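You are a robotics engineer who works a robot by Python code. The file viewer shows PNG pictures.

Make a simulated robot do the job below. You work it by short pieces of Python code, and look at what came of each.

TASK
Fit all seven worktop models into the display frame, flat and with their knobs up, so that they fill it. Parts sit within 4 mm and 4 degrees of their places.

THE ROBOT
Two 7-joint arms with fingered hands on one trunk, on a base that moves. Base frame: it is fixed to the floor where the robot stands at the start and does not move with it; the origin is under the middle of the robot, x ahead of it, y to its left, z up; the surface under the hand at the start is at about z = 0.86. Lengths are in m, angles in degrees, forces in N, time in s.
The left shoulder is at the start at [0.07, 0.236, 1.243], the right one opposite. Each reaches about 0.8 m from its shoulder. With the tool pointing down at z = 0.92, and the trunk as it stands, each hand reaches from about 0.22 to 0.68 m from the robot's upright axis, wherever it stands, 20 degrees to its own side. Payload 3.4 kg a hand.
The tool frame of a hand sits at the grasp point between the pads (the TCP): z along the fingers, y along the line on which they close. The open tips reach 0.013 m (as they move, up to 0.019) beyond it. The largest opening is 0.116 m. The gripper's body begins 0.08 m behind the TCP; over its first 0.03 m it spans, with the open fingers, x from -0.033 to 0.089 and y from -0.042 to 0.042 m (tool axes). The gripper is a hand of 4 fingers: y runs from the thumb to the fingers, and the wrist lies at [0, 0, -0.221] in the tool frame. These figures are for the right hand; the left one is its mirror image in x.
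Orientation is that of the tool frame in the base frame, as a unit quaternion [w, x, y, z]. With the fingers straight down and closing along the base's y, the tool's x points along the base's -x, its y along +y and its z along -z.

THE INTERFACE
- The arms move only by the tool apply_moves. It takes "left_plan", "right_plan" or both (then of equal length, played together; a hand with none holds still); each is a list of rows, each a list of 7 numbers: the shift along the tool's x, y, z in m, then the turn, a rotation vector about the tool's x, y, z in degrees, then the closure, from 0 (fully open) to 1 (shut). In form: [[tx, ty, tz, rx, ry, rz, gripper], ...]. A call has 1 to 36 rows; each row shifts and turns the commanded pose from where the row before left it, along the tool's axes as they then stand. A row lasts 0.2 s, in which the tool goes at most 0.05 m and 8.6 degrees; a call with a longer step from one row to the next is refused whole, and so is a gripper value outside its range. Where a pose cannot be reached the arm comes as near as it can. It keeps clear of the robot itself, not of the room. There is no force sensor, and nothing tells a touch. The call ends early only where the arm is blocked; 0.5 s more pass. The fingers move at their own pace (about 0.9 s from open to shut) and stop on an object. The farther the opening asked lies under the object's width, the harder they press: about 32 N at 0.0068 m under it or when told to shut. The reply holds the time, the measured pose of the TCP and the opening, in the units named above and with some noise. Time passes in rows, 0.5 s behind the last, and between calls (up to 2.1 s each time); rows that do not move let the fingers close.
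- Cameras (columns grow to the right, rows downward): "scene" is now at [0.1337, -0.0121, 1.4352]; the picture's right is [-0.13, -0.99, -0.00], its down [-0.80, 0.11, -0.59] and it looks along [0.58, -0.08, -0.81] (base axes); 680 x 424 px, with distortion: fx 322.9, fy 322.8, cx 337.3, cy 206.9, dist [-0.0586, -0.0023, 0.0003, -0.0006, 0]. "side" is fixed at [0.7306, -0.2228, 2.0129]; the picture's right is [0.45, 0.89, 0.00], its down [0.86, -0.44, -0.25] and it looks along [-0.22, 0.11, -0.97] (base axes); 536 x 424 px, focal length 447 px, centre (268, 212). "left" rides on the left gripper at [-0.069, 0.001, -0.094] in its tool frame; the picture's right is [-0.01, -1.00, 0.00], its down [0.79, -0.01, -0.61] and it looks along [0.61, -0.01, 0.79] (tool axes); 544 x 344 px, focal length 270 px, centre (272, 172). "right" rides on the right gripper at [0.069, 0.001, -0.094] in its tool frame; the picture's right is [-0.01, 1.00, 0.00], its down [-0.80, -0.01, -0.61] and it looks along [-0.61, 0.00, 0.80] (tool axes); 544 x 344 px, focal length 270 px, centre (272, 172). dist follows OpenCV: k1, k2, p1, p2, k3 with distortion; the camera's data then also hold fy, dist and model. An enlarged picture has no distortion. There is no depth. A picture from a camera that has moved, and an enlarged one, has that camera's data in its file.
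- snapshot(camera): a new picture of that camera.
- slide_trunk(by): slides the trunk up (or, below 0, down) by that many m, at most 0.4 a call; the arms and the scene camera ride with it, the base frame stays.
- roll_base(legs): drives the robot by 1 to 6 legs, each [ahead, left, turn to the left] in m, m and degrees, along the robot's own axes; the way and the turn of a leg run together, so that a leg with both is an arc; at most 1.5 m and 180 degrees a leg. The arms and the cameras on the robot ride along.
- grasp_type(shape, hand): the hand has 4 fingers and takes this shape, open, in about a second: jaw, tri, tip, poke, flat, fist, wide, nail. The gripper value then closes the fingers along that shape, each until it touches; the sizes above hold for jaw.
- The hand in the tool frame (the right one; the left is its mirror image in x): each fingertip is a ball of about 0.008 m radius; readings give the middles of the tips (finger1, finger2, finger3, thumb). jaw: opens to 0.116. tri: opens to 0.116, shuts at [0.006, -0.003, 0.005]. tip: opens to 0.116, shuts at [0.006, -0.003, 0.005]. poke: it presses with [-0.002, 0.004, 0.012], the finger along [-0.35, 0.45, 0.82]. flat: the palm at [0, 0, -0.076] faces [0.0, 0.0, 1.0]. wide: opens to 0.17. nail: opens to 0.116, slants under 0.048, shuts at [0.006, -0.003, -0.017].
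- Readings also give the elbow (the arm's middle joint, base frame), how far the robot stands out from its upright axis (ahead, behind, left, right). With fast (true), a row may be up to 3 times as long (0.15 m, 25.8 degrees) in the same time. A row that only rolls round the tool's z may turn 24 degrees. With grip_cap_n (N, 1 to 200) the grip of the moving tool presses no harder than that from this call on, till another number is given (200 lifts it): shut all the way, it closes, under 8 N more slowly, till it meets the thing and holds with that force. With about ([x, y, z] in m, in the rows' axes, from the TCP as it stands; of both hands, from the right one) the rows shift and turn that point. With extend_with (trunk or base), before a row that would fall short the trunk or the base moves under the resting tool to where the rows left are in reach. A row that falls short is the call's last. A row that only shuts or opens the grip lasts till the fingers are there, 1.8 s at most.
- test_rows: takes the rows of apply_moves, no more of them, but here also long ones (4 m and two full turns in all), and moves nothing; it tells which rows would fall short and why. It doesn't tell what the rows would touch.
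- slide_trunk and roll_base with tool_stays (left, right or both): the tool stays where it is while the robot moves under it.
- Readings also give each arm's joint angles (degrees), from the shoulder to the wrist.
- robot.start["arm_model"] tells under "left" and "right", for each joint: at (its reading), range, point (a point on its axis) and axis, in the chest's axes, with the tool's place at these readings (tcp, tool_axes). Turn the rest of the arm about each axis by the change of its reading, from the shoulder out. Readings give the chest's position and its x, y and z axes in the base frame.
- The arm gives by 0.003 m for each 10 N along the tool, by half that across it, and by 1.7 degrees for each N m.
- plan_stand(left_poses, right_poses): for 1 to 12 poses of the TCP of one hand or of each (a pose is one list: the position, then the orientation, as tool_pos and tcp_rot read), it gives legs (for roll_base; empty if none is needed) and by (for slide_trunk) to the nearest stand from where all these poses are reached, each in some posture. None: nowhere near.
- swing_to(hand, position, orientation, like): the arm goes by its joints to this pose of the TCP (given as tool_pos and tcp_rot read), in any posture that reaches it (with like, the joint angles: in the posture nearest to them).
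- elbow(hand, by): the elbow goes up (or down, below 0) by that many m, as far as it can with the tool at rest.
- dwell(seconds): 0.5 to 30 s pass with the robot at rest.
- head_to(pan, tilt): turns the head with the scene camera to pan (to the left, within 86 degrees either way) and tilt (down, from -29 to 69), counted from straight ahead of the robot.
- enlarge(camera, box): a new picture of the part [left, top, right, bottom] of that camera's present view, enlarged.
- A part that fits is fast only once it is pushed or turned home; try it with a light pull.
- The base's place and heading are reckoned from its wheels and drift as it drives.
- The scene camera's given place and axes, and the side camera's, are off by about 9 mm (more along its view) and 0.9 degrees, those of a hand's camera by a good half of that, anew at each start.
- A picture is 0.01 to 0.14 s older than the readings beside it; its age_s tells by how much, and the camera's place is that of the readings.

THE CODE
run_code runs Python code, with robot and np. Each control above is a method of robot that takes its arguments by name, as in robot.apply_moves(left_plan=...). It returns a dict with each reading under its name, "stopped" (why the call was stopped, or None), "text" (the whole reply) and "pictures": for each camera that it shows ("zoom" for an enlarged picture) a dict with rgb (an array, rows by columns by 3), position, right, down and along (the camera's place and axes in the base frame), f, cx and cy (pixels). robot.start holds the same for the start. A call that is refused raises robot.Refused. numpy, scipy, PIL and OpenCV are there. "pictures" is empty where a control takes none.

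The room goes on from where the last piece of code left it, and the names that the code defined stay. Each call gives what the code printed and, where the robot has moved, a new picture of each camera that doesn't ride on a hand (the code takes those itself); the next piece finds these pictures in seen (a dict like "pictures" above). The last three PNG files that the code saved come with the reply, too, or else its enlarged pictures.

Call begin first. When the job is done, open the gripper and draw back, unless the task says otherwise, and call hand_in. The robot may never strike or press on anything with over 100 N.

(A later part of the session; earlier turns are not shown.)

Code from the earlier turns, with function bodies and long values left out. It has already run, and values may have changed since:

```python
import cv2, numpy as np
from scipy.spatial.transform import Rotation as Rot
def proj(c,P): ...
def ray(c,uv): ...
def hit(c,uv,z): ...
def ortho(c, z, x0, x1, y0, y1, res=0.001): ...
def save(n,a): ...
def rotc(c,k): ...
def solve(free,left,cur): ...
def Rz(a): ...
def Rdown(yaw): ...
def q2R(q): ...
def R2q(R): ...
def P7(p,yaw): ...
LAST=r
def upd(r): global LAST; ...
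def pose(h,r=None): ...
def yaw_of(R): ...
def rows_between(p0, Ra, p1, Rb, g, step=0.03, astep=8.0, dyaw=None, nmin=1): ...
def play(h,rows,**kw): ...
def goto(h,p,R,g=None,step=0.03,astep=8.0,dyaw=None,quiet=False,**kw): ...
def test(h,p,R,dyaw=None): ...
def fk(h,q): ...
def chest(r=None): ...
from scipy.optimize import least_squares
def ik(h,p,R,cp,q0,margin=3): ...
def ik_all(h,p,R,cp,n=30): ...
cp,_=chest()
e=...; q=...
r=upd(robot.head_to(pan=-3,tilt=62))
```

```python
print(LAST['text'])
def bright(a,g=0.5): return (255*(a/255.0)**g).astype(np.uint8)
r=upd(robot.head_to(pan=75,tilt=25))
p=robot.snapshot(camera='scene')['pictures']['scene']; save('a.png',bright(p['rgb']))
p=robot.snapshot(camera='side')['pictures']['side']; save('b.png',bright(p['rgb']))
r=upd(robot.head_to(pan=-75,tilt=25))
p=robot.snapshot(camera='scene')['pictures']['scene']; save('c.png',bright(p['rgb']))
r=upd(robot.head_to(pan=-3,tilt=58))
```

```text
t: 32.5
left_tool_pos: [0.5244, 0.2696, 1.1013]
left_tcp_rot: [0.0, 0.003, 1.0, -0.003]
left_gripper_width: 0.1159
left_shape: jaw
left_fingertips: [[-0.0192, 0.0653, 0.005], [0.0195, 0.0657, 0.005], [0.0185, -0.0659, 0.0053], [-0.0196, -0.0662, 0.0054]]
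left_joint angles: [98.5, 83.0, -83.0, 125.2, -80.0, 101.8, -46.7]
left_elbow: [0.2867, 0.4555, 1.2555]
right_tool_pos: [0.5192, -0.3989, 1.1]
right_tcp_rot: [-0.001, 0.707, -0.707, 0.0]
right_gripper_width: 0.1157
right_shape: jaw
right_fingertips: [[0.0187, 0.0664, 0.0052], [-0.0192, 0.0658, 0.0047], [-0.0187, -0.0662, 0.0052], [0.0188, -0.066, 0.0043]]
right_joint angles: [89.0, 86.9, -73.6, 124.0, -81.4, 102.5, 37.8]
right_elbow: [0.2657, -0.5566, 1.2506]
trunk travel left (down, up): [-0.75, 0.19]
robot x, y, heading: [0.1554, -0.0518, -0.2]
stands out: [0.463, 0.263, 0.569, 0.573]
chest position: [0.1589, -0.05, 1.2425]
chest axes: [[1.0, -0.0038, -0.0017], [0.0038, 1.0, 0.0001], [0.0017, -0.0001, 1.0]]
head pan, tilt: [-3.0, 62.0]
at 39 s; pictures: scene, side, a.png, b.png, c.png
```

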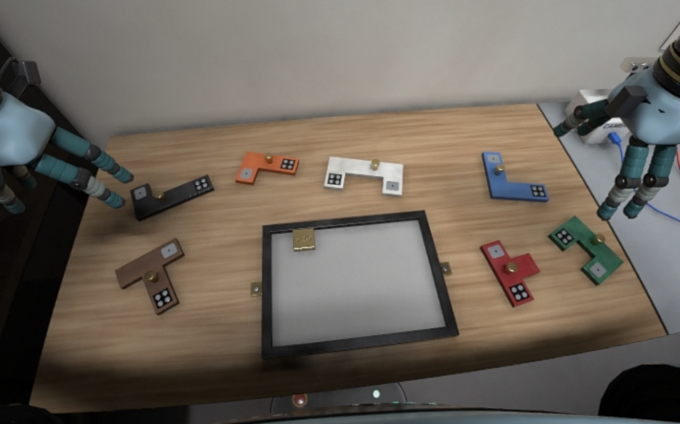

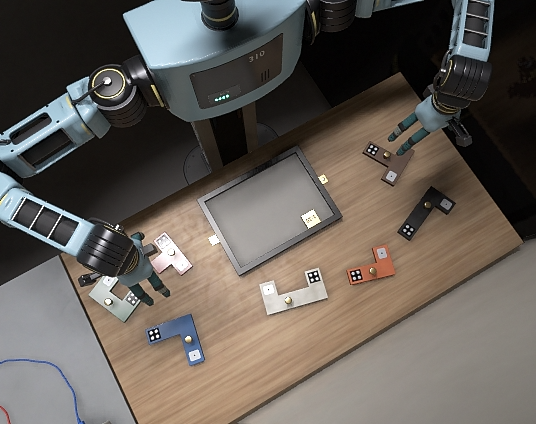

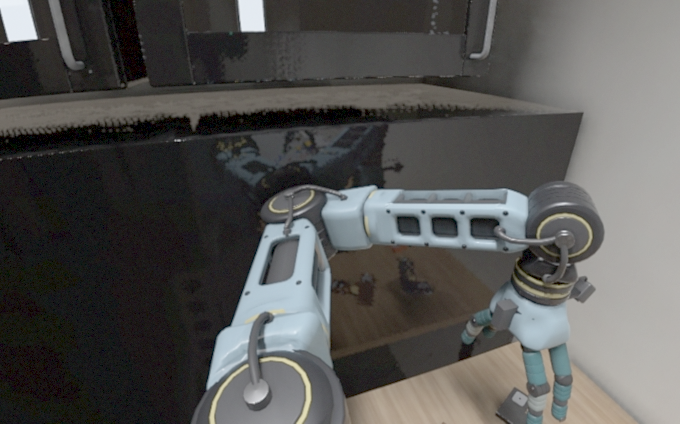

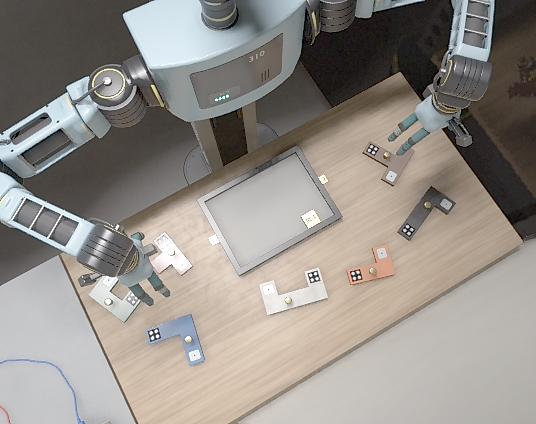

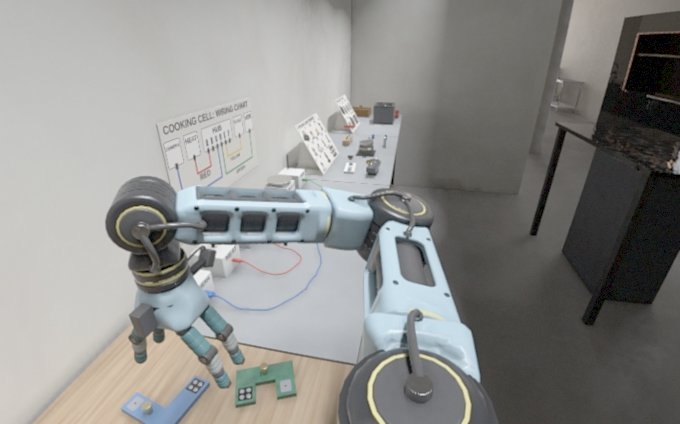

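```python
goto('left',[0.60,0.15,1.10],0,step=0.02)
print(LAST['left_elbow'],LAST['stands out'])
r=upd(robot.head_to(pan=60,tilt=35))
pa=robot.snapshot(camera='scene')['pictures']['scene']; save('a.png',bright(pa['rgb']))
r=upd(robot.roll_base(legs=[[0,-0.065,0]]))
pb=robot.snapshot(camera='scene')['pictures']['scene']; save('b.png',bright(pb['rgb']))
r=upd(robot.head_to(pan=4,tilt=58))
print(r['text'])
```

```text
left at [0.6005 0.1497 1.0993] err mm [ 0.5 -0.3 -0.7] rot err [-0.34  0.   -0.34] j [96.2, 53.2, -83.2, 109.5, -82.5, 99.6, -32.9] w 0.1159
[0.4112, 0.3872, 1.2662] [0.539, 0.263, 0.504, 0.573]
t: 46.4
left_tool_pos: [0.5998, 0.0871, 1.1006]
left_tcp_rot: [-0.001, 0.002, 1.0, 0.001]
left_gripper_width: 0.1159
left_shape: jaw
left_fingertips: [[-0.0192, 0.0653, 0.005], [0.0195, 0.0657, 0.005], [0.0185, -0.0659, 0.0053], [-0.0196, -0.0662, 0.0054]]
left_joint angles: [96.3, 53.2, -83.2, 109.5, -82.5, 99.9, -32.8]
left_elbow: [0.4101, 0.3217, 1.2671]
right_tool_pos: [0.5207, -0.4643, 1.1005]
right_tcp_rot: [-0.002, 0.707, -0.707, 0.001]
right_gripper_width: 0.1157
right_shape: jaw
right_fingertips: [[0.0187, 0.0664, 0.0052], [-0.0192, 0.0658, 0.0047], [-0.0187, -0.0662, 0.0052], [0.0188, -0.066, 0.0043]]
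right_joint angles: [89.1, 87.0, -73.6, 124.2, -81.3, 102.5, 37.8]
right_elbow: [0.2656, -0.6223, 1.2522]
trunk travel left (down, up): [-0.75, 0.19]
robot x, y, heading: [0.1579, -0.1129, 0.1]
stands out: [0.539, 0.263, 0.504, 0.573]
chest position: [0.1574, -0.1147, 1.2439]
chest axes: [[1.0, -0.0045, -0.0022], [0.0045, 1.0, 0.0005], [0.0022, -0.0005, 1.0]]
head pan, tilt: [4.0, 58.0]
at 46 s; pictures: scene, side, a.png, b.png
```

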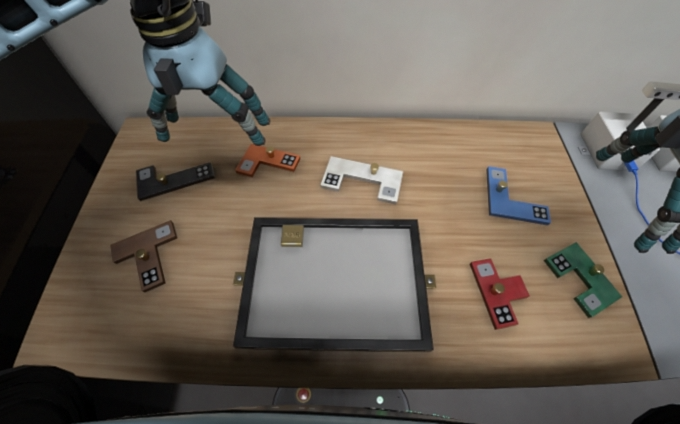

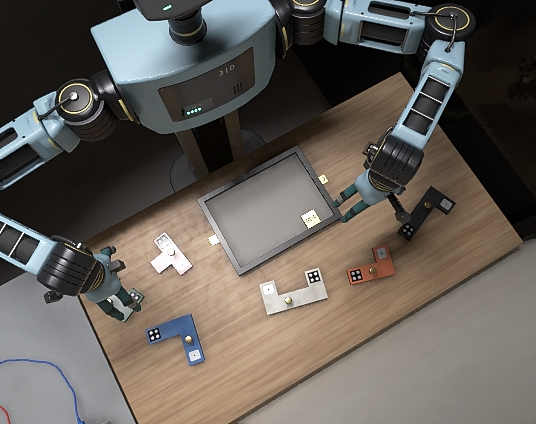

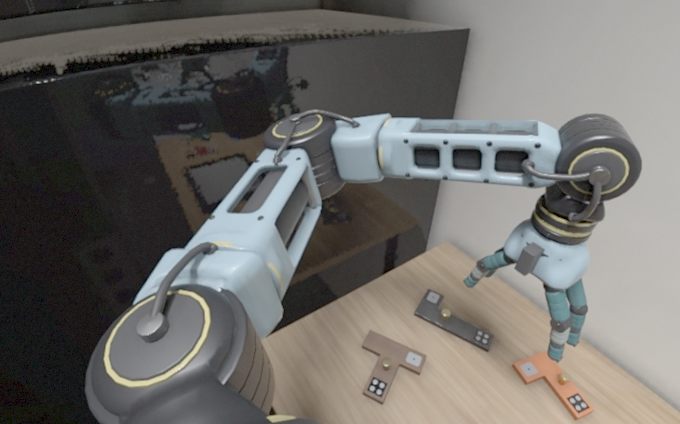

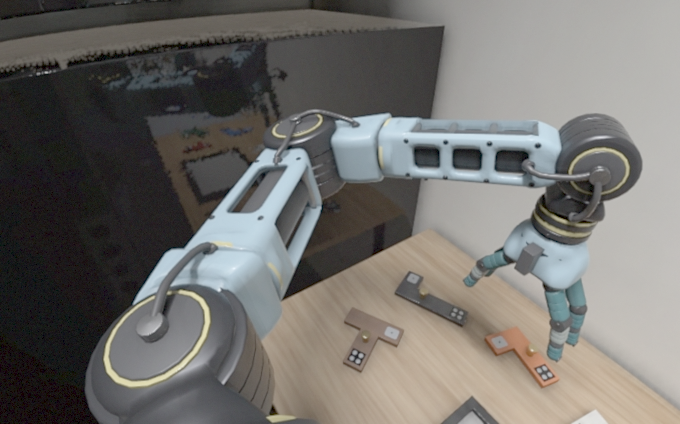

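```python
def tri(obs):
    A=np.zeros((3,3));b=np.zeros(3)
    for c,uv in obs:
        d=ray(c,np.array(uv,float));d/=np.linalg.norm(d);M=np.eye(3)-np.outer(d,d);A+=M;b+=M@c['position']
    return np.linalg.solve(A,b)
P=tri([(pa,(470,29)),(pb,(443,27))]);print(P)
print(hit(pb,np.array([(443,27),(200,47),(60,68),(0,79)]),P[2]))
print('table corner',hit(pb,np.array([(432,230),(285,298),(670,422)]),0.86))
s=seen['scene']
print('table',hit(s,np.array([(127,118),(554,122),(13,368),(659,379),(340,117)]),0.86))
# cabinet edge at table height: intersect wall/cabinet corner line with z
for uv in [(443,27),(428,130),(414,230)]:
    d=ray(pb,np.array(uv,float)); t=(P[0]-pb['position'][0])/d[0]; print(pb['position']+t*d)
```

```text
[0.8205013  0.49526007 1.39960365]
[[0.81385019 0.48904404 1.39960365]
 [0.33817522 0.47290542 1.39960365]
 [0.17545178 0.44489616 1.39960365]
 [0.11692687 0.43844032 1.39960365]]
table corner [[ 0.87818382  0.46812629  0.86      ]
 [ 0.4016306   0.45637179  0.86      ]
 [ 0.86813349 -0.16606735  0.86      ]]
table [[ 0.87491167  0.47818316  0.86      ]
 [ 0.93346415 -0.62957833  0.86      ]
 [ 0.27886193  0.44416825  0.86      ]
 [ 0.33318113 -0.65005188  0.86      ]
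 [ 0.90574092 -0.07576312  0.86      ]]
[0.8205013  0.4953093  1.39881776]
[0.8205013  0.49379073 1.1752727 ]
[0.8205013  0.48539274 0.87190491]
at 46 s; pictures: none, as the robot has not moved
```

```python
import time
goto('left',[0.55,0.25,1.06],0,step=0.025)
print(LAST['left_elbow'],LAST['stands out'])
goto('right',[0.48,-0.12,1.03],90)
t0=time.time()
for box in [[0,0,272,172],[272,0,544,172],[0,172,272,344],[272,172,544,344]]:
    z=robot.enlarge(camera='right',box=box)['pictures']['zoom']
    print({a:b for a,b in z.items() if a!='rgb'},z['rgb'].shape)
print(time.time()-t0)
for i in range(3):
    z=robot.snapshot(camera='right')['pictures']['right']; print({a:b for a,b in z.items() if a!='rgb'})
for i in range(6):
    r=upd(robot.dwell(seconds=0.5)); print(r['right_tool_pos'],r['right_tcp_rot'],r['robot x, y, heading'])
save('a.png',z['rgb'])
```

```text
left at [0.5501 0.2487 1.0591] err mm [ 0.1 -1.3 -0.9] rot err [ 0.11  0.11 -0.23] j [89.6, 84.9, -82.5, 117.9, -86.8, 96.3, -56.8] w 0.1159
[0.2813, 0.3919, 1.2475] [0.488, 0.263, 0.57, 0.573]
right at [ 0.4801 -0.1193  1.0302] err mm [0.1 0.7 0.2] rot err [0.08 0.08 0.  ] j [86.3, 21.6, -85.5, 119.7, -91.7, 94.3, 97.7] w 0.1157
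{'position': array([ 0.4789, -0.191 ,  1.1221]), 'right': array([-1.0e+00,  8.7e-03, -5.0e-04]), 'down': array([0.0065, 0.7943, 0.6076]), 'along': array([ 0.0056,  0.6075, -0.7943]), 'f': 539.7, 'cx': 544.0, 'cy': 344.0, 'age_s': 0.041} (344, 544, 3)
{'position': array([ 0.4789, -0.191 ,  1.1221]), 'right': array([-1.0e+00,  8.7e-03, -5.0e-04]), 'down': array([0.0065, 0.7943, 0.6076]), 'along': array([ 0.0056,  0.6075, -0.7943]), 'f': 539.7, 'cx': 0.0, 'cy': 344.0, 'age_s': 0.041} (344, 544, 3)
{'position': array([ 0.4789, -0.191 ,  1.1221]), 'right': array([-1.0e+00,  8.7e-03, -5.0e-04]), 'down': array([0.0065, 0.7943, 0.6076]), 'along': array([ 0.0056,  0.6075, -0.7943]), 'f': 539.7, 'cx': 544.0, 'cy': 0.0, 'age_s': 0.041} (344, 544, 3)
{'position': array([ 0.4789, -0.191 ,  1.1221]), 'right': array([-1.0e+00,  8.7e-03, -5.0e-04]), 'down': array([0.0065, 0.7943, 0.6076]), 'along': array([ 0.0056,  0.6075, -0.7943]), 'f': 539.7, 'cx': 0.0, 'cy': 0.0, 'age_s': 0.041} (344, 544, 3)
3.59401798248291
{'position': array([ 0.4789, -0.191 ,  1.1221]), 'right': array([-1.0e+00,  8.7e-03, -5.0e-04]), 'down': array([0.0065, 0.7943, 0.6076]), 'along': array([ 0.0056,  0.6075, -0.7943]), 'f': 269.8, 'cx': 272.0, 'cy': 172.0, 'age_s': 0.041}
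{'position': array([ 0.4789, -0.191 ,  1.1221]), 'right': array([-1.0e+00,  8.7e-03, -5.0e-04]), 'down': array([0.0065, 0.7943, 0.6076]), 'along': array([ 0.0056,  0.6075, -0.7943]), 'f': 269.8, 'cx': 272.0, 'cy': 172.0, 'age_s': 0.041}
{'position': array([ 0.4789, -0.191 ,  1.1221]), 'right': array([-1.0e+00,  8.7e-03, -5.0e-04]), 'down': array([0.0065, 0.7943, 0.6076]), 'along': array([ 0.0056,  0.6075, -0.7943]), 'f': 269.8, 'cx': 272.0, 'cy': 172.0, 'age_s': 0.041}
[0.4802, -0.119, 1.0302] [0.0, 0.707, -0.707, -0.001] [0.1579, -0.1129, 0.1]
[0.4803, -0.1191, 1.0302] [0.0, 0.707, -0.707, -0.001] [0.1579, -0.1129, 0.1]
[0.4802, -0.1191, 1.0302] [0.0, 0.707, -0.707, -0.001] [0.1579, -0.1129, 0.1]
[0.4802, -0.1191, 1.0302] [0.0, 0.707, -0.707, -0.001] [0.1579, -0.1129, 0.1]
[0.4802, -0.1191, 1.0302] [0.0, 0.707, -0.707, -0.001] [0.1579, -0.1129, 0.1]
[0.4802, -0.1191, 1.0302] [0.0, 0.707, -0.707, -0.001] [0.1579, -0.1129, 0.1]
at 55 s; pictures: scene, side, a.png
```

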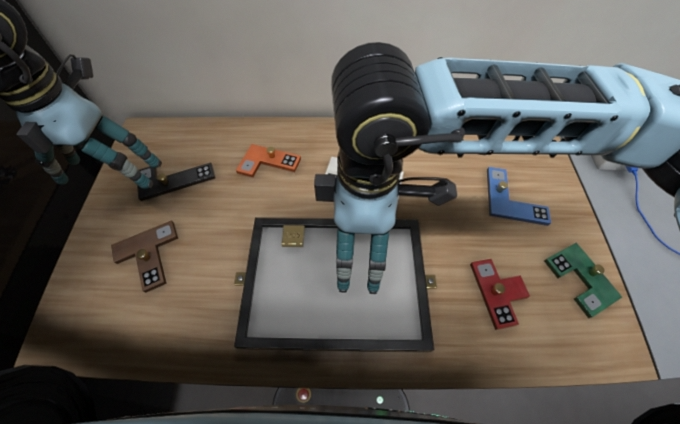

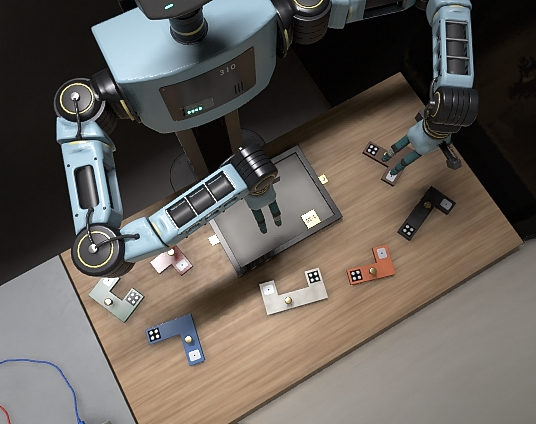

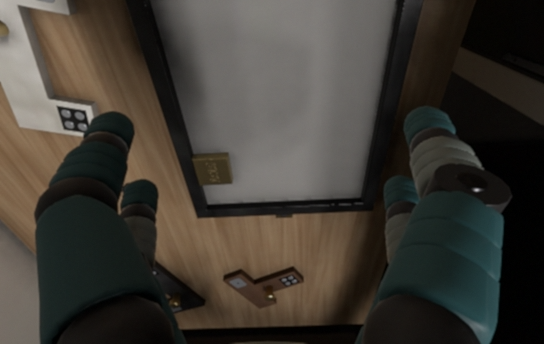

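```python
VIEWS=[]
def cap(h,n=2,tag=''):
    W,H=544,344
    img=np.zeros((H*n,W*n,3),np.uint8)
    for i in range(n):
        for j in range(n):
            z=robot.enlarge(camera=h,box=[W*j//n,H*i//n,W*(j+1)//n,H*(i+1)//n])['pictures']['zoom']
            img[i*H:(i+1)*H,j*W:(j+1)*W]=z['rgb']
            if i==0 and j==0: c=dict(z)
    c['rgb']=img; c['cx']-=0.5; c['cy']-=0.5
    c['hand']=h; c['tcp']=pose(h); c['q']=LAST[h+'_joint angles']; c['tag']=tag; c['w']=LAST[h+'_gripper_width']; c['tips']=LAST[h+'_fingertips']; c['chest']=chest()
    VIEWS.append(c); c['id']=len(VIEWS)-1
    p,R=c['tcp']; c['off']=R.T@(c['position']-p)
    return c
def settle(s=0.5): return upd(robot.dwell(seconds=s))
c=cap('right');print(c['off'])
for p,yw in [([0.48,-0.14,0.97],90),([0.46,-0.10,1.06],45),([0.45,-0.09,1.0],0),([0.44,-0.10,1.06],0),([0.48,-0.12,1.04],135),([0.52,-0.09,1.04],180),([0.50,-0.09,0.97],180),([0.50,-0.06,1.02],225),([0.47,-0.05,1.02],265)]:
    y0=yaw_of(pose('right')[1]); y0=(y0+60)%360-60
    r=goto('right',p,yw,dyaw=yw-y0)
    if r['stopped']: break
    settle()
    c=cap('right');print(np.round(c['off'],4))
save('a.png',np.vstack([np.hstack([cv2.resize(VIEWS[i*3+j]['rgb'],(544,344)) for j in range(3)]) for i in range(3)]))
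save('b.png',VIEWS[3]['rgb'])
```

```text
[ 0.07146994  0.00133006 -0.09199939]
right at [ 0.4778 -0.1411  0.9702] err mm [-2.2 -1.1  0.2] rot err [0.08 0.08 0.  ] j [80.9, 26.4, -92.1, 122.1, -100.3, 89.0, 95.7] w 0.1157
[ 0.0703 -0.0006 -0.094 ]
right at [ 0.4597 -0.099   1.0579] err mm [-0.3  1.  -2.1] rot err [-0.32 -0.13  0.03] j [87.2, 15.7, -81.3, 118.7, -88.7, 98.6, 147.5] w 0.1157
[ 0.0684 -0.0012 -0.0934]
right at [ 0.4511 -0.0899  1.0006] err mm [1.1 0.1 0.6] rot err [ 0.    0.11 -0.23] j [148.2, -11.9, -130.8, 119.1, -29.8, 34.7, 163.5] w 0.1157
[ 0.0699 -0.0003 -0.0936]
right at [ 0.4391 -0.0989  1.059 ] err mm [-0.9  1.1 -1. ] rot err [0.11 0.   0.  ] j [155.5, -3.0, -125.9, 122.3, -26.6, 43.4, 161.8] w 0.1157
[ 0.0683 -0.0006 -0.0942]
right at [ 0.4803 -0.1206  1.0416] err mm [ 0.3 -0.6  1.6] rot err [0.   0.   0.23] j [126.5, 14.9, -115.8, 119.6, -63.6, 62.0, 44.2] w 0.1157
[ 0.0714  0.0011 -0.0936]
right at [ 0.5227 -0.0924  1.0401] err mm [ 2.7 -2.4  0.1] rot err [-0.23  0.23  0.11] j [117.4, 11.0, -111.0, 106.3, -66.9, 69.5, -4.3] w 0.1157
[ 0.0687  0.0006 -0.0933]
right at [ 0.498  -0.0903  0.9692] err mm [-2.  -0.3 -0.8] rot err [ 0.11 -0.23 -0.11] j [112.1, 7.2, -117.3, 110.4, -76.1, 60.5, 4.1] w 0.1157
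[ 0.0686  0.0004 -0.0944]
right at [ 0.5009 -0.0595  1.0201] err mm [0.9 0.5 0.1] rot err [0.02 0.26 0.03] j [111.1, 5.6, -107.5, 104.5, -72.3, 70.7, -42.6] w 0.1157
[ 0.0705  0.002  -0.0936]
right at [ 0.4692 -0.0489  1.02  ] err mm [-0.8  1.1  0. ] rot err [-0.08 -0.08  0.06] j [109.1, 4.0, -104.3, 108.2, -75.3, 72.3, -75.7] w 0.1157
[ 0.0688  0.0015 -0.0935]
at 77 s; pictures: scene, side, a.png, b.png
```

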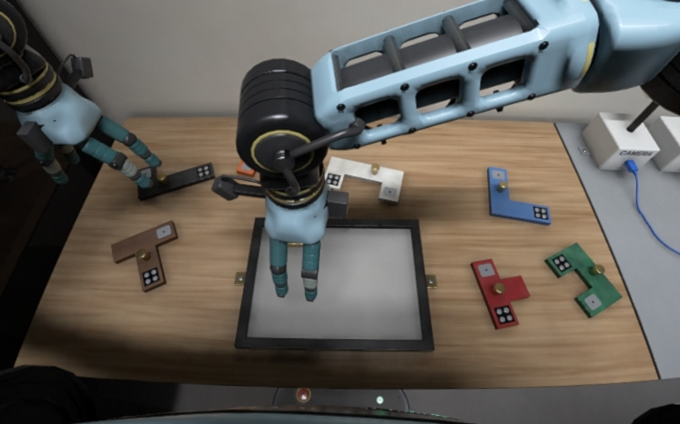

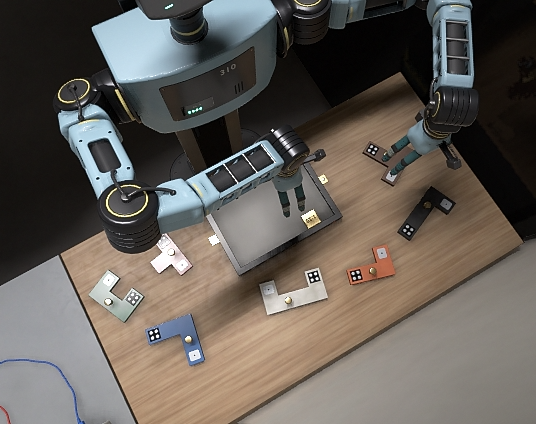

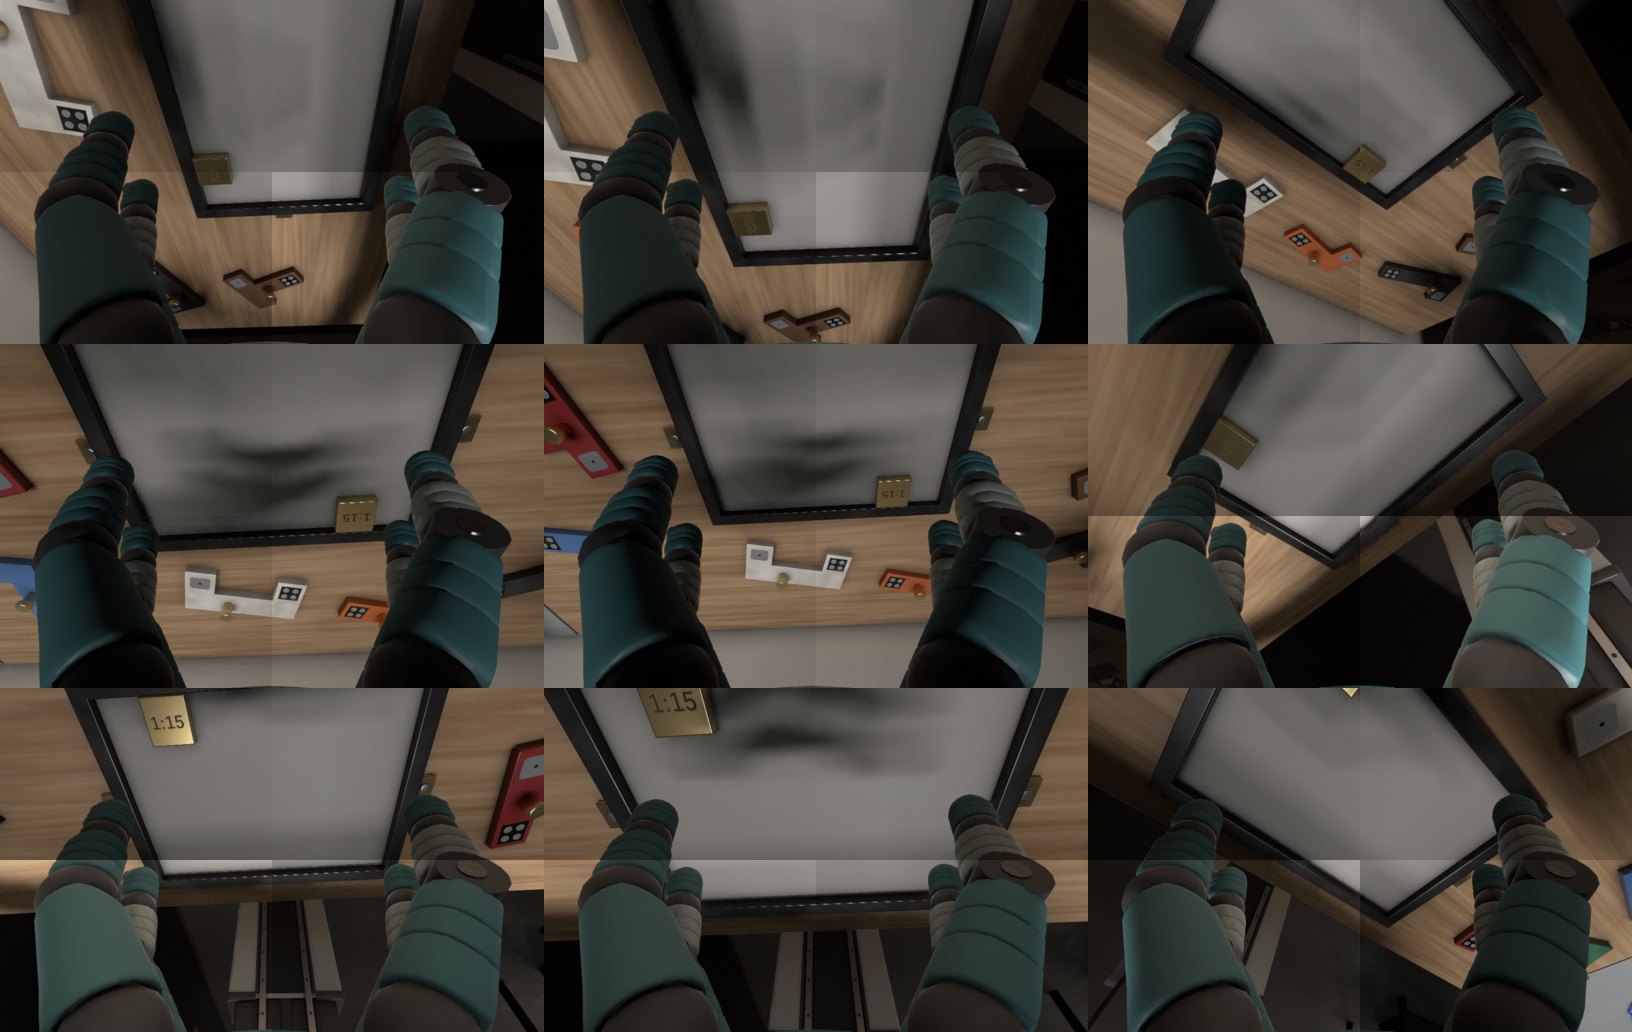

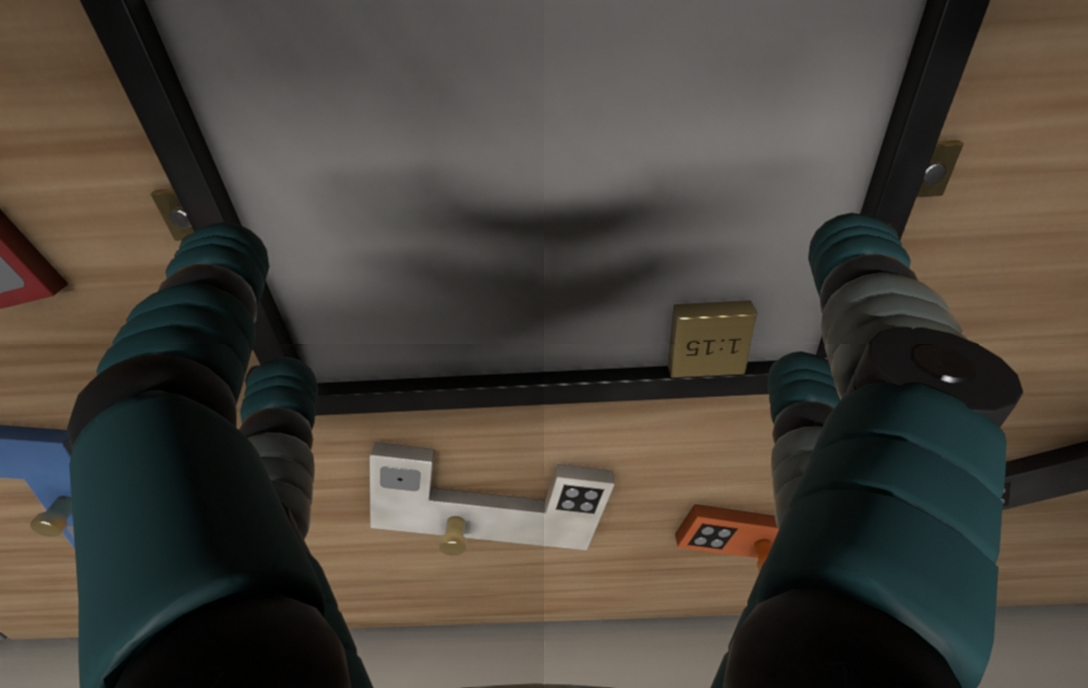

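```python
def Rt(yaw,rx=0,ry=0): return Rdown(yaw)@Rot.from_rotvec([rx,ry,0],degrees=True).as_matrix()
for p,yw,rx,ry in [([0.50,-0.09,1.02],200,0,0),([0.50,-0.09,1.02],180,0,25),([0.52,-0.09,1.02],180,22,0),([0.52,-0.09,1.02],180,-22,0),([0.50,-0.12,1.03],135,0,0),([0.48,-0.12,1.02],90,0,28),([0.48,-0.16,1.0],90,0,-15),([0.48,-0.12,1.03],90,20,10)]:
    R=Rt(yw,rx,ry)
    t=test('right',p,R).split('\n')[0]
    if 'every row' not in t: print('skip',t); continue
    r=goto('right',p,R,astep=6)
    if r['stopped']: break
    settle()
    c=cap('right');print(np.round(c['off'],4),LAST['right_elbow'])
goto('right',[0.50,-0.35,1.05],90)
print(len(VIEWS))
vs=VIEWS[9:18]
while len(vs)<9: vs.append(vs[-1])
save('a.png',np.vstack([np.hstack([cv2.resize(vs[i*3+j]['rgb'],(544,344)) for j in range(3)]) for i in range(3)]))
```

```text
right at [ 0.5003 -0.0906  1.0214] err mm [ 0.3 -0.6  1.4] rot err [ 0.47 -0.03 -0.08] j [114.5, 11.5, -110.6, 111.1, -71.8, 67.6, -18.6] w 0.1157
[ 0.07    0.0001 -0.0928] [0.4775, -0.3838, 1.348]
right at [ 0.5004 -0.0905  1.0188] err mm [ 0.4 -0.5 -1.2] rot err [-0.22 -0.18 -0.05] j [127.8, 1.0, -116.0, 125.4, -94.4, 62.0, 32.4] w 0.1157
[ 0.0675 -0.0006 -0.0936] [0.446, -0.3311, 1.401]
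right at [ 0.5196 -0.0899  1.0204] err mm [-0.4  0.1  0.4] rot err [ 0.37 -0.11 -0.02] j [111.9, 28.1, -114.3, 119.5, -76.7, 46.9, -6.3] w 0.1157
[ 0.0696  0.0013 -0.0927] [0.4659, -0.4588, 1.3291]
right at [ 0.5187 -0.0896  1.0191] err mm [-1.3  0.4 -0.9] rot err [-0.15  0.34 -0.07] j [116.4, -9.2, -115.8, 89.5, -61.9, 85.2, -4.4] w 0.1157
[ 0.0694  0.0004 -0.0927] [0.469, -0.2845, 1.35]
right at [ 0.4986 -0.1211  1.0306] err mm [-1.4 -1.1  0.6] rot err [-0.33 -0.49 -0.28] j [126.8, 12.8, -119.2, 116.1, -62.6, 59.8, 41.4] w 0.1157
[ 0.0692  0.0005 -0.0926] [0.4519, -0.3898, 1.3928]
right at [ 0.4819 -0.1201  1.0191] err mm [ 1.9 -0.1 -0.9] rot err [-0.05  0.18  0.37] j [126.0, -12.2, -120.7, 98.6, -53.6, 81.0, 87.5] w 0.1157
[ 0.0683 -0.0006 -0.093 ] [0.4443, -0.2701, 1.385]
right at [ 0.4801 -0.1608  0.9986] err mm [ 0.1 -0.8 -1.4] rot err [ 0.19 -0.04 -0.33] j [127.5, 30.7, -130.5, 132.5, -74.9, 40.7, 85.3] w 0.1157
[ 0.0693 -0.0011 -0.0929] [0.4313, -0.4714, 1.3775]
right at [ 0.4805 -0.1188  1.0293] err mm [ 0.5  1.2 -0.7] rot err [ 0.11 -0.14  0.11] j [139.3, -3.5, -118.1, 124.4, -73.9, 59.3, 111.6] w 0.1157
[ 0.0686  0.0012 -0.0918] [0.4094, -0.3087, 1.4374]
right at [ 0.4964 -0.35    1.0474] err mm [-3.6  0.  -2.6] rot err [0.24 0.08 0.16] j [130.0, 70.4, -126.0, 135.9, -79.6, 82.5, 60.4] w 0.1157
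18
at 103 s; pictures: scene, side, a.png
```

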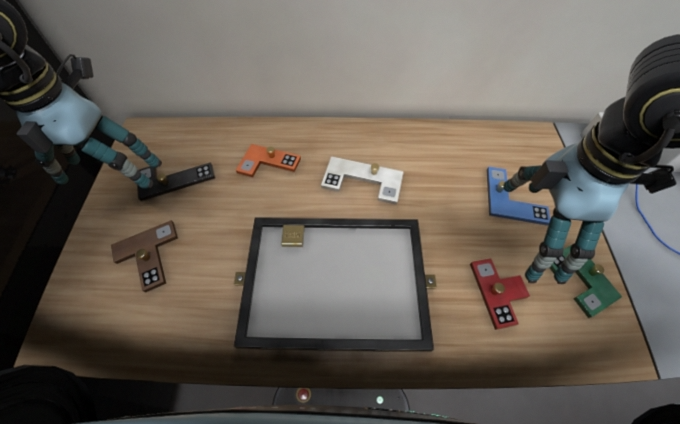

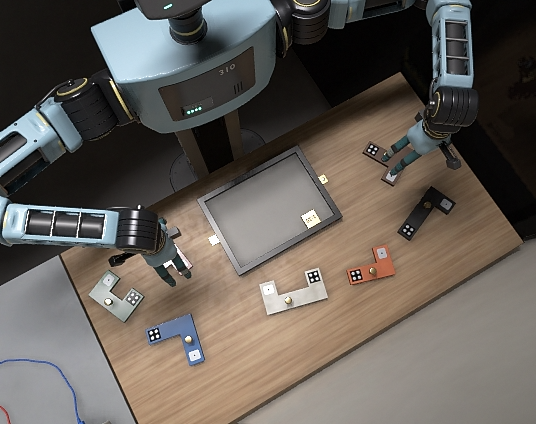

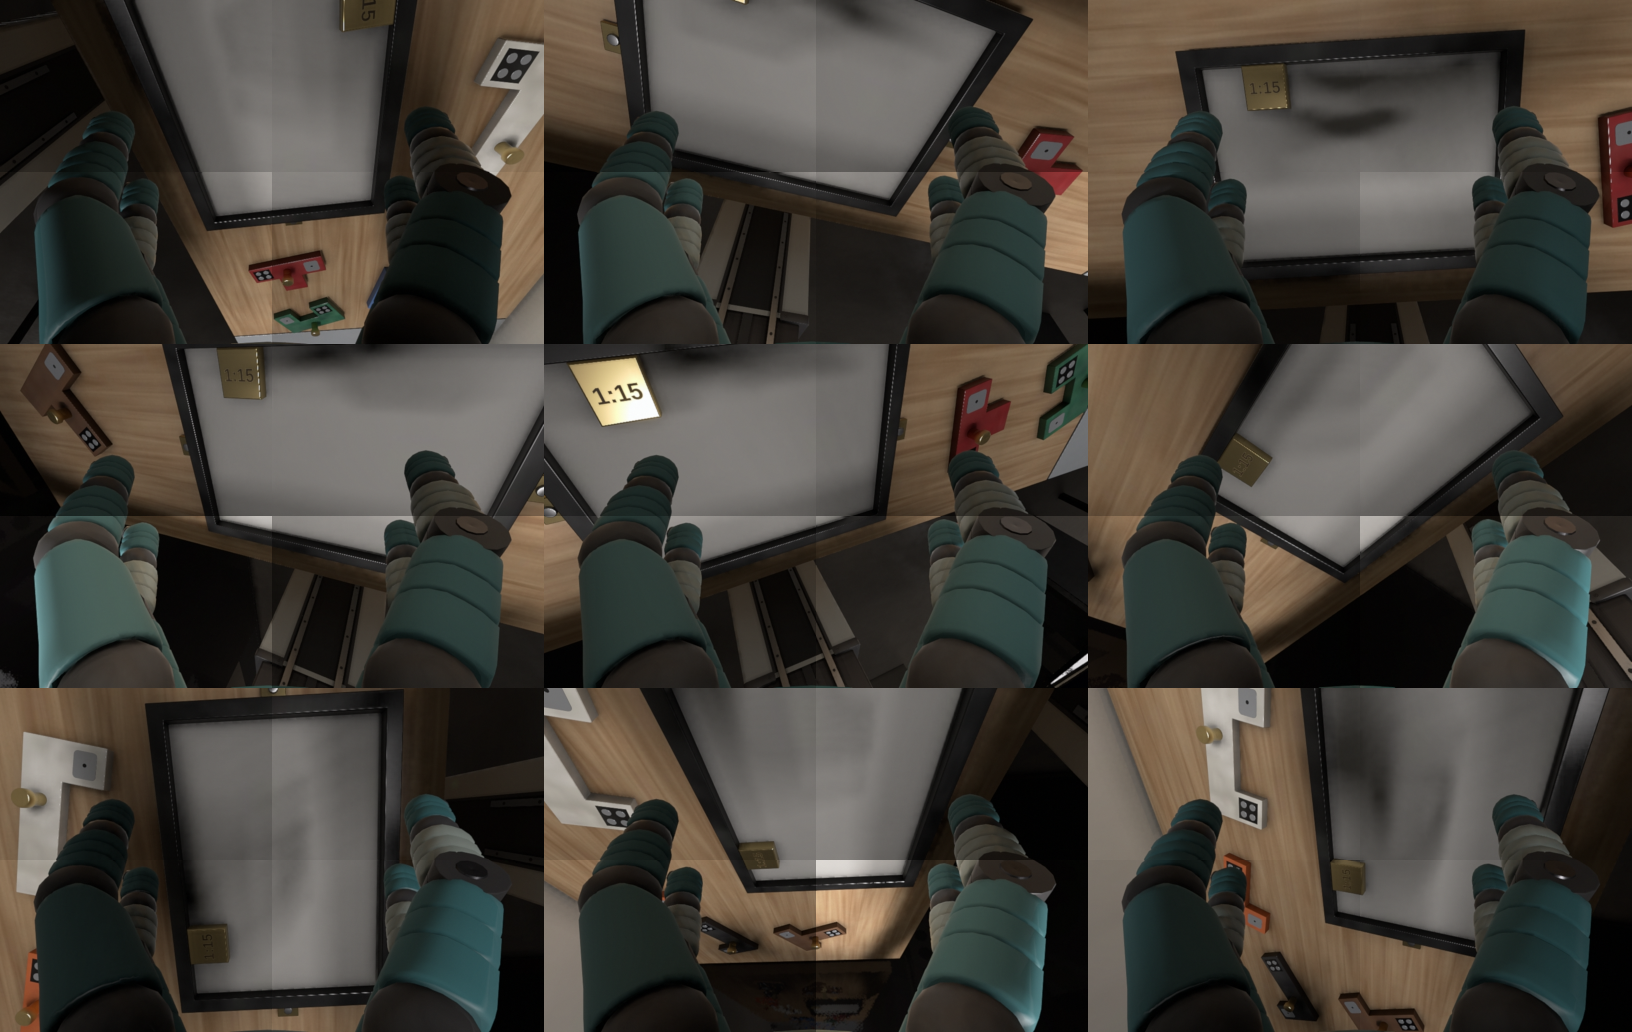

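```python
from scipy.ndimage import map_coordinates, gaussian_filter
FP=[[(165,255),(200,218),(250,218),(274,255),(270,300),(258,352),(300,352),(324,385),(318,540),(378,688),(70,688),(63,430),(98,340),(133,298)],
    [(803,245),(838,206),(892,212),(917,265),(967,323),(1027,378),(1024,410),(1012,430),(1007,610),(987,688),(693,688),(766,530),(763,368),(812,343),(813,290)]]
M_OPEN=np.ones((688,1088),np.uint8)
for p in FP: cv2.fillPoly(M_OPEN,[np.array(p,np.int32)],0)
M_OPEN=cv2.erode(M_OPEN,np.ones((11,11),np.uint8))
HE={'right':np.zeros(6),'left':np.zeros(6)}   # mount correction in camera axes: rot (deg), trans (mm)
def corr(c,he=None,extra=None):
    he=HE[c['hand']] if he is None else he
    Rc=np.stack([c['right'],c['down'],c['along']],1)
    U,_,Vt=np.linalg.svd(Rc);Rc=U@Vt
    R=Rc@Rot.from_rotvec(he[:3],degrees=True).as_matrix(); p=c['position']+Rc@he[3:]/1000
    if extra is not None:
        R=Rot.from_rotvec(extra[:3],degrees=True).as_matrix()@R; p=p+extra[3:]/1000
    return dict(position=p,right=R[:,0],down=R[:,1],along=R[:,2],f=c['f'],cx=c['cx'],cy=c['cy'],rgb=c['rgb'])
def prep(c):
    if 'sm' not in c: c['sm']=gaussian_filter(c['rgb'].astype(np.float32),(0.8,0.8,0))
    return c['sm']
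def okmask(c,uv):
    H,W=c['rgb'].shape[:2]
    m=c.get('mask'); 
    if m is None: m=M_OPEN
    ok=(uv[:,0]>4)&(uv[:,0]<W-5)&(uv[:,1]>4)&(uv[:,1]<H-5)
    ii=np.clip((uv[:,1]*m.shape[0]/H).astype(int),0,m.shape[0]-1); jj=np.clip((uv[:,0]*m.shape[1]/W).astype(int),0,m.shape[1]-1)
    ok&=m[ii,jj]>0
    ok&=(np.abs((uv[:,0]+0.5+272)%544-272)>3.5)&(np.abs((uv[:,1]+0.5+172)%344-172)>3.5)
    return ok
def search(c,uv,nrm,rad,pol=0,thr=2.0):
    # strongest edge along nrm; pol=+1: brighter toward +nrm
    sm=prep(c); s=np.arange(-rad-1,rad+1.01,0.5)
    pts=uv[:,None,:]+s[None,:,None]*nrm[:,None,:]
    v=np.stack([map_coordinates(sm[...,k],[pts[...,1],pts[...,0]],order=1,mode='nearest') for k in range(3)],-1)
    g=(v[:,2:]-v[:,:-2]); s2=s[1:-1]
    pol=np.broadcast_to(pol,(len(uv),))
    mag=np.where(pol[:,None]==0,np.linalg.norm(g,axis=-1)/1.732,g.mean(-1)*pol[:,None])
    valid=okmask(c,pts[:,1:-1].reshape(-1,2)).reshape(mag.shape)
    mag=np.where(valid,mag,0)
    k=np.argmax(mag[:,1:-1],1)+1; i=np.arange(len(uv))
    a,b,d=mag[i,k-1],mag[i,k],mag[i,k+1]
    den=a-2*b+d; off=np.where(den<-1e-6,0.5*(a-d)/np.minimum(den,-1e-6),0)
    t=s2[k]+np.clip(off,-1,1)*0.5
    ok=(b>thr)&(b>=a)&(b>=d)&valid[i,k-1]&valid[i,k+1]&okmask(c,uv)
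    return uv+t[:,None]*nrm,ok,b
FR=np.array([0.475,-0.085,3.0,0.101,0.141,0.117,0.157,0.862,0.876,0.858]) # cx cy yaw a b A B zfloor ztop ztable
def frame_pts(fr,campos,sel=None):
    # returns points, tangents, outward normals (world) & polarity; sel fixes the visibility choice
    R=Rz(fr[2]); cl=R.T@(campos-np.array([fr[0],fr[1],0])); P=[];T=[];N=[];pol=[];kinds=[];k=0;newsel=[]
    for ax,sg in [(0,1),(0,-1),(1,1),(1,-1)]:
        for outer in (0,1):
            h=fr[3+ax+2*outer]; Lh=[0.098,0.138,0.112,0.152][1-ax+2*outer]
            inside=(cl[ax]*sg<h) if sel is None else sel[k]; k+=1; newsel.append(inside)
            z=(fr[8] if inside else fr[9]) if outer else (fr[7] if inside else fr[8])
            ts=np.arange(-Lh+0.004,Lh-0.003,0.004)
            if ax==0 and sg==1 and not outer: ts=ts[(ts<0.045)|(ts>0.115)]
            if ax==1 and outer: ts=ts[np.abs(ts)>0.025]
            p=np.zeros((len(ts),3));p[:,ax]=sg*h;p[:,1-ax]=ts;p[:,2]=z
            t=np.zeros(3);t[1-ax]=1;n=np.zeros(3);n[ax]=sg
            P.append(p@R.T+[fr[0],fr[1],0]);T.append(np.tile(R@t,(len(ts),1)));N.append(np.tile(R@n,(len(ts),1)));pol+= [1 if outer else -1]*len(ts); kinds+=[k-1]*len(ts)
    return np.vstack(P),np.vstack(T),np.vstack(N),np.array(pol),newsel,np.array(kinds)
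def img_normals(cc,P,T,N):
    uv=proj(cc,P); t=proj(cc,P+T*1e-3)-uv; t/=np.linalg.norm(t,axis=1)[:,None]
    n=np.stack([-t[:,1],t[:,0]],1); sg=np.sign(np.sum((proj(cc,P+N*1e-3)-uv)*n,1)); n*=sg[:,None]
    front=((P-cc['position'])@cc['along'])>0.03
    return uv,n,front
def calib(views,hand,fr,he,rads,free_fr=range(10),perview=False):
    free_fr=list(free_fr); ex=np.zeros((len(views),6))
    for rad in rads:
        obs=[]
        for c,e in zip(views,ex):
            cc=corr(c,he,e); P,T,N,pol,sel,kinds=frame_pts(fr,cc['position'])
            uv,n,front=img_normals(cc,P,T,N)
            m,ok,b=search(c,uv,n,rad,pol); ok&=front
            obs.append((sel,ok,m[ok],n[ok]))
        def unpack(x):
            f2=fr.copy(); sc=np.array([1e-3,1e-3,1]+[1e-3]*7)
            f2[free_fr]+=x[6:6+len(free_fr)]*sc[free_fr]
            e=x[6+len(free_fr):].reshape(-1,6) if perview else ex
            return he+x[:6],f2,e
        def res(x,split=False):
            h2,f2,e2=unpack(x); out=[]
            for c,e,(sel,ok,m,n) in zip(views,e2,obs):
                cc=corr(c,h2,e); P=frame_pts(f2,cc['position'],sel)[0][ok]
                out.append(np.sum((proj(cc,P)-m)*n,1))
            if split: return out
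            if perview: out.append((e2/np.array([.05,.05,.05,.3,.3,.3])).ravel())
            return np.concatenate(out)
        x0=np.zeros(6+len(free_fr)); 
        if perview: x0=np.r_[x0,ex.ravel()]
        s=least_squares(res,x0,loss='soft_l1',f_scale=max(0.5,rad/8),max_nfev=15)
        rr=res(s.x,True); he,fr,ex=unpack(s.x)
        print(rad,'med',np.round([np.median(np.abs(a)) if len(a) else -1 for a in rr],2))
    return fr,he,ex
t0=time.time()
FR,HE['right'],ex=calib(VIEWS,'right',FR,HE['right'],[30,15,6,3])
print(np.round(FR,4),np.round(HE['right'],2),time.time()-t0)
def draw(c,Ps,col=(255,0,0),im=None,cc=None):
    im=bright(c['rgb'],0.7).copy() if im is None else im; cc=cc or corr(c)
    Ps=Ps[((Ps-cc['position'])@cc['along'])>0.03]
    for u in proj(cc,Ps):
        if 0<=u[0]<im.shape[1] and 0<=u[1]<im.shape[0]: cv2.circle(im,(int(round(u[0]*8)),int(round(u[1]*8))),8,col,-1,cv2.LINE_AA,3)
    return im
for nme,i in [('a.png',11),('b.png',15)]:
    c=VIEWS[i]; save(nme,draw(c,frame_pts(FR,corr(c)['position'])[0]))
```

```text
30 med [1.95 1.6  1.64 2.64 1.78 2.04 1.73 8.09 2.26 1.75 1.79 1.51 3.13 2.89
 2.12 0.89 2.51 2.35]
15 med [1.7  0.88 0.44 0.44 1.37 0.97 1.46 3.63 1.75 0.6  1.88 0.62 2.21 1.42
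 1.3  0.89 0.89 1.2 ]
6 med [1.72 0.89 0.88 0.96 0.61 1.14 1.01 1.37 1.15 0.83 1.44 0.42 1.35 1.15
 0.6  1.17 0.9  0.43]
3 med [1.64 0.95 0.81 0.77 0.54 1.19 0.99 1.1  0.86 0.78 1.39 0.42 1.35 1.23
 0.44 1.16 0.79 0.43]
[ 0.473  -0.0873  2.5203  0.1     0.1412  0.1164  0.1566  0.8644  0.8751
  0.858 ] [-0.09  0.1   0.34  0.42 -2.45 -4.  ] 6.123213052749634
at 103 s; pictures: a.png, b.png
```

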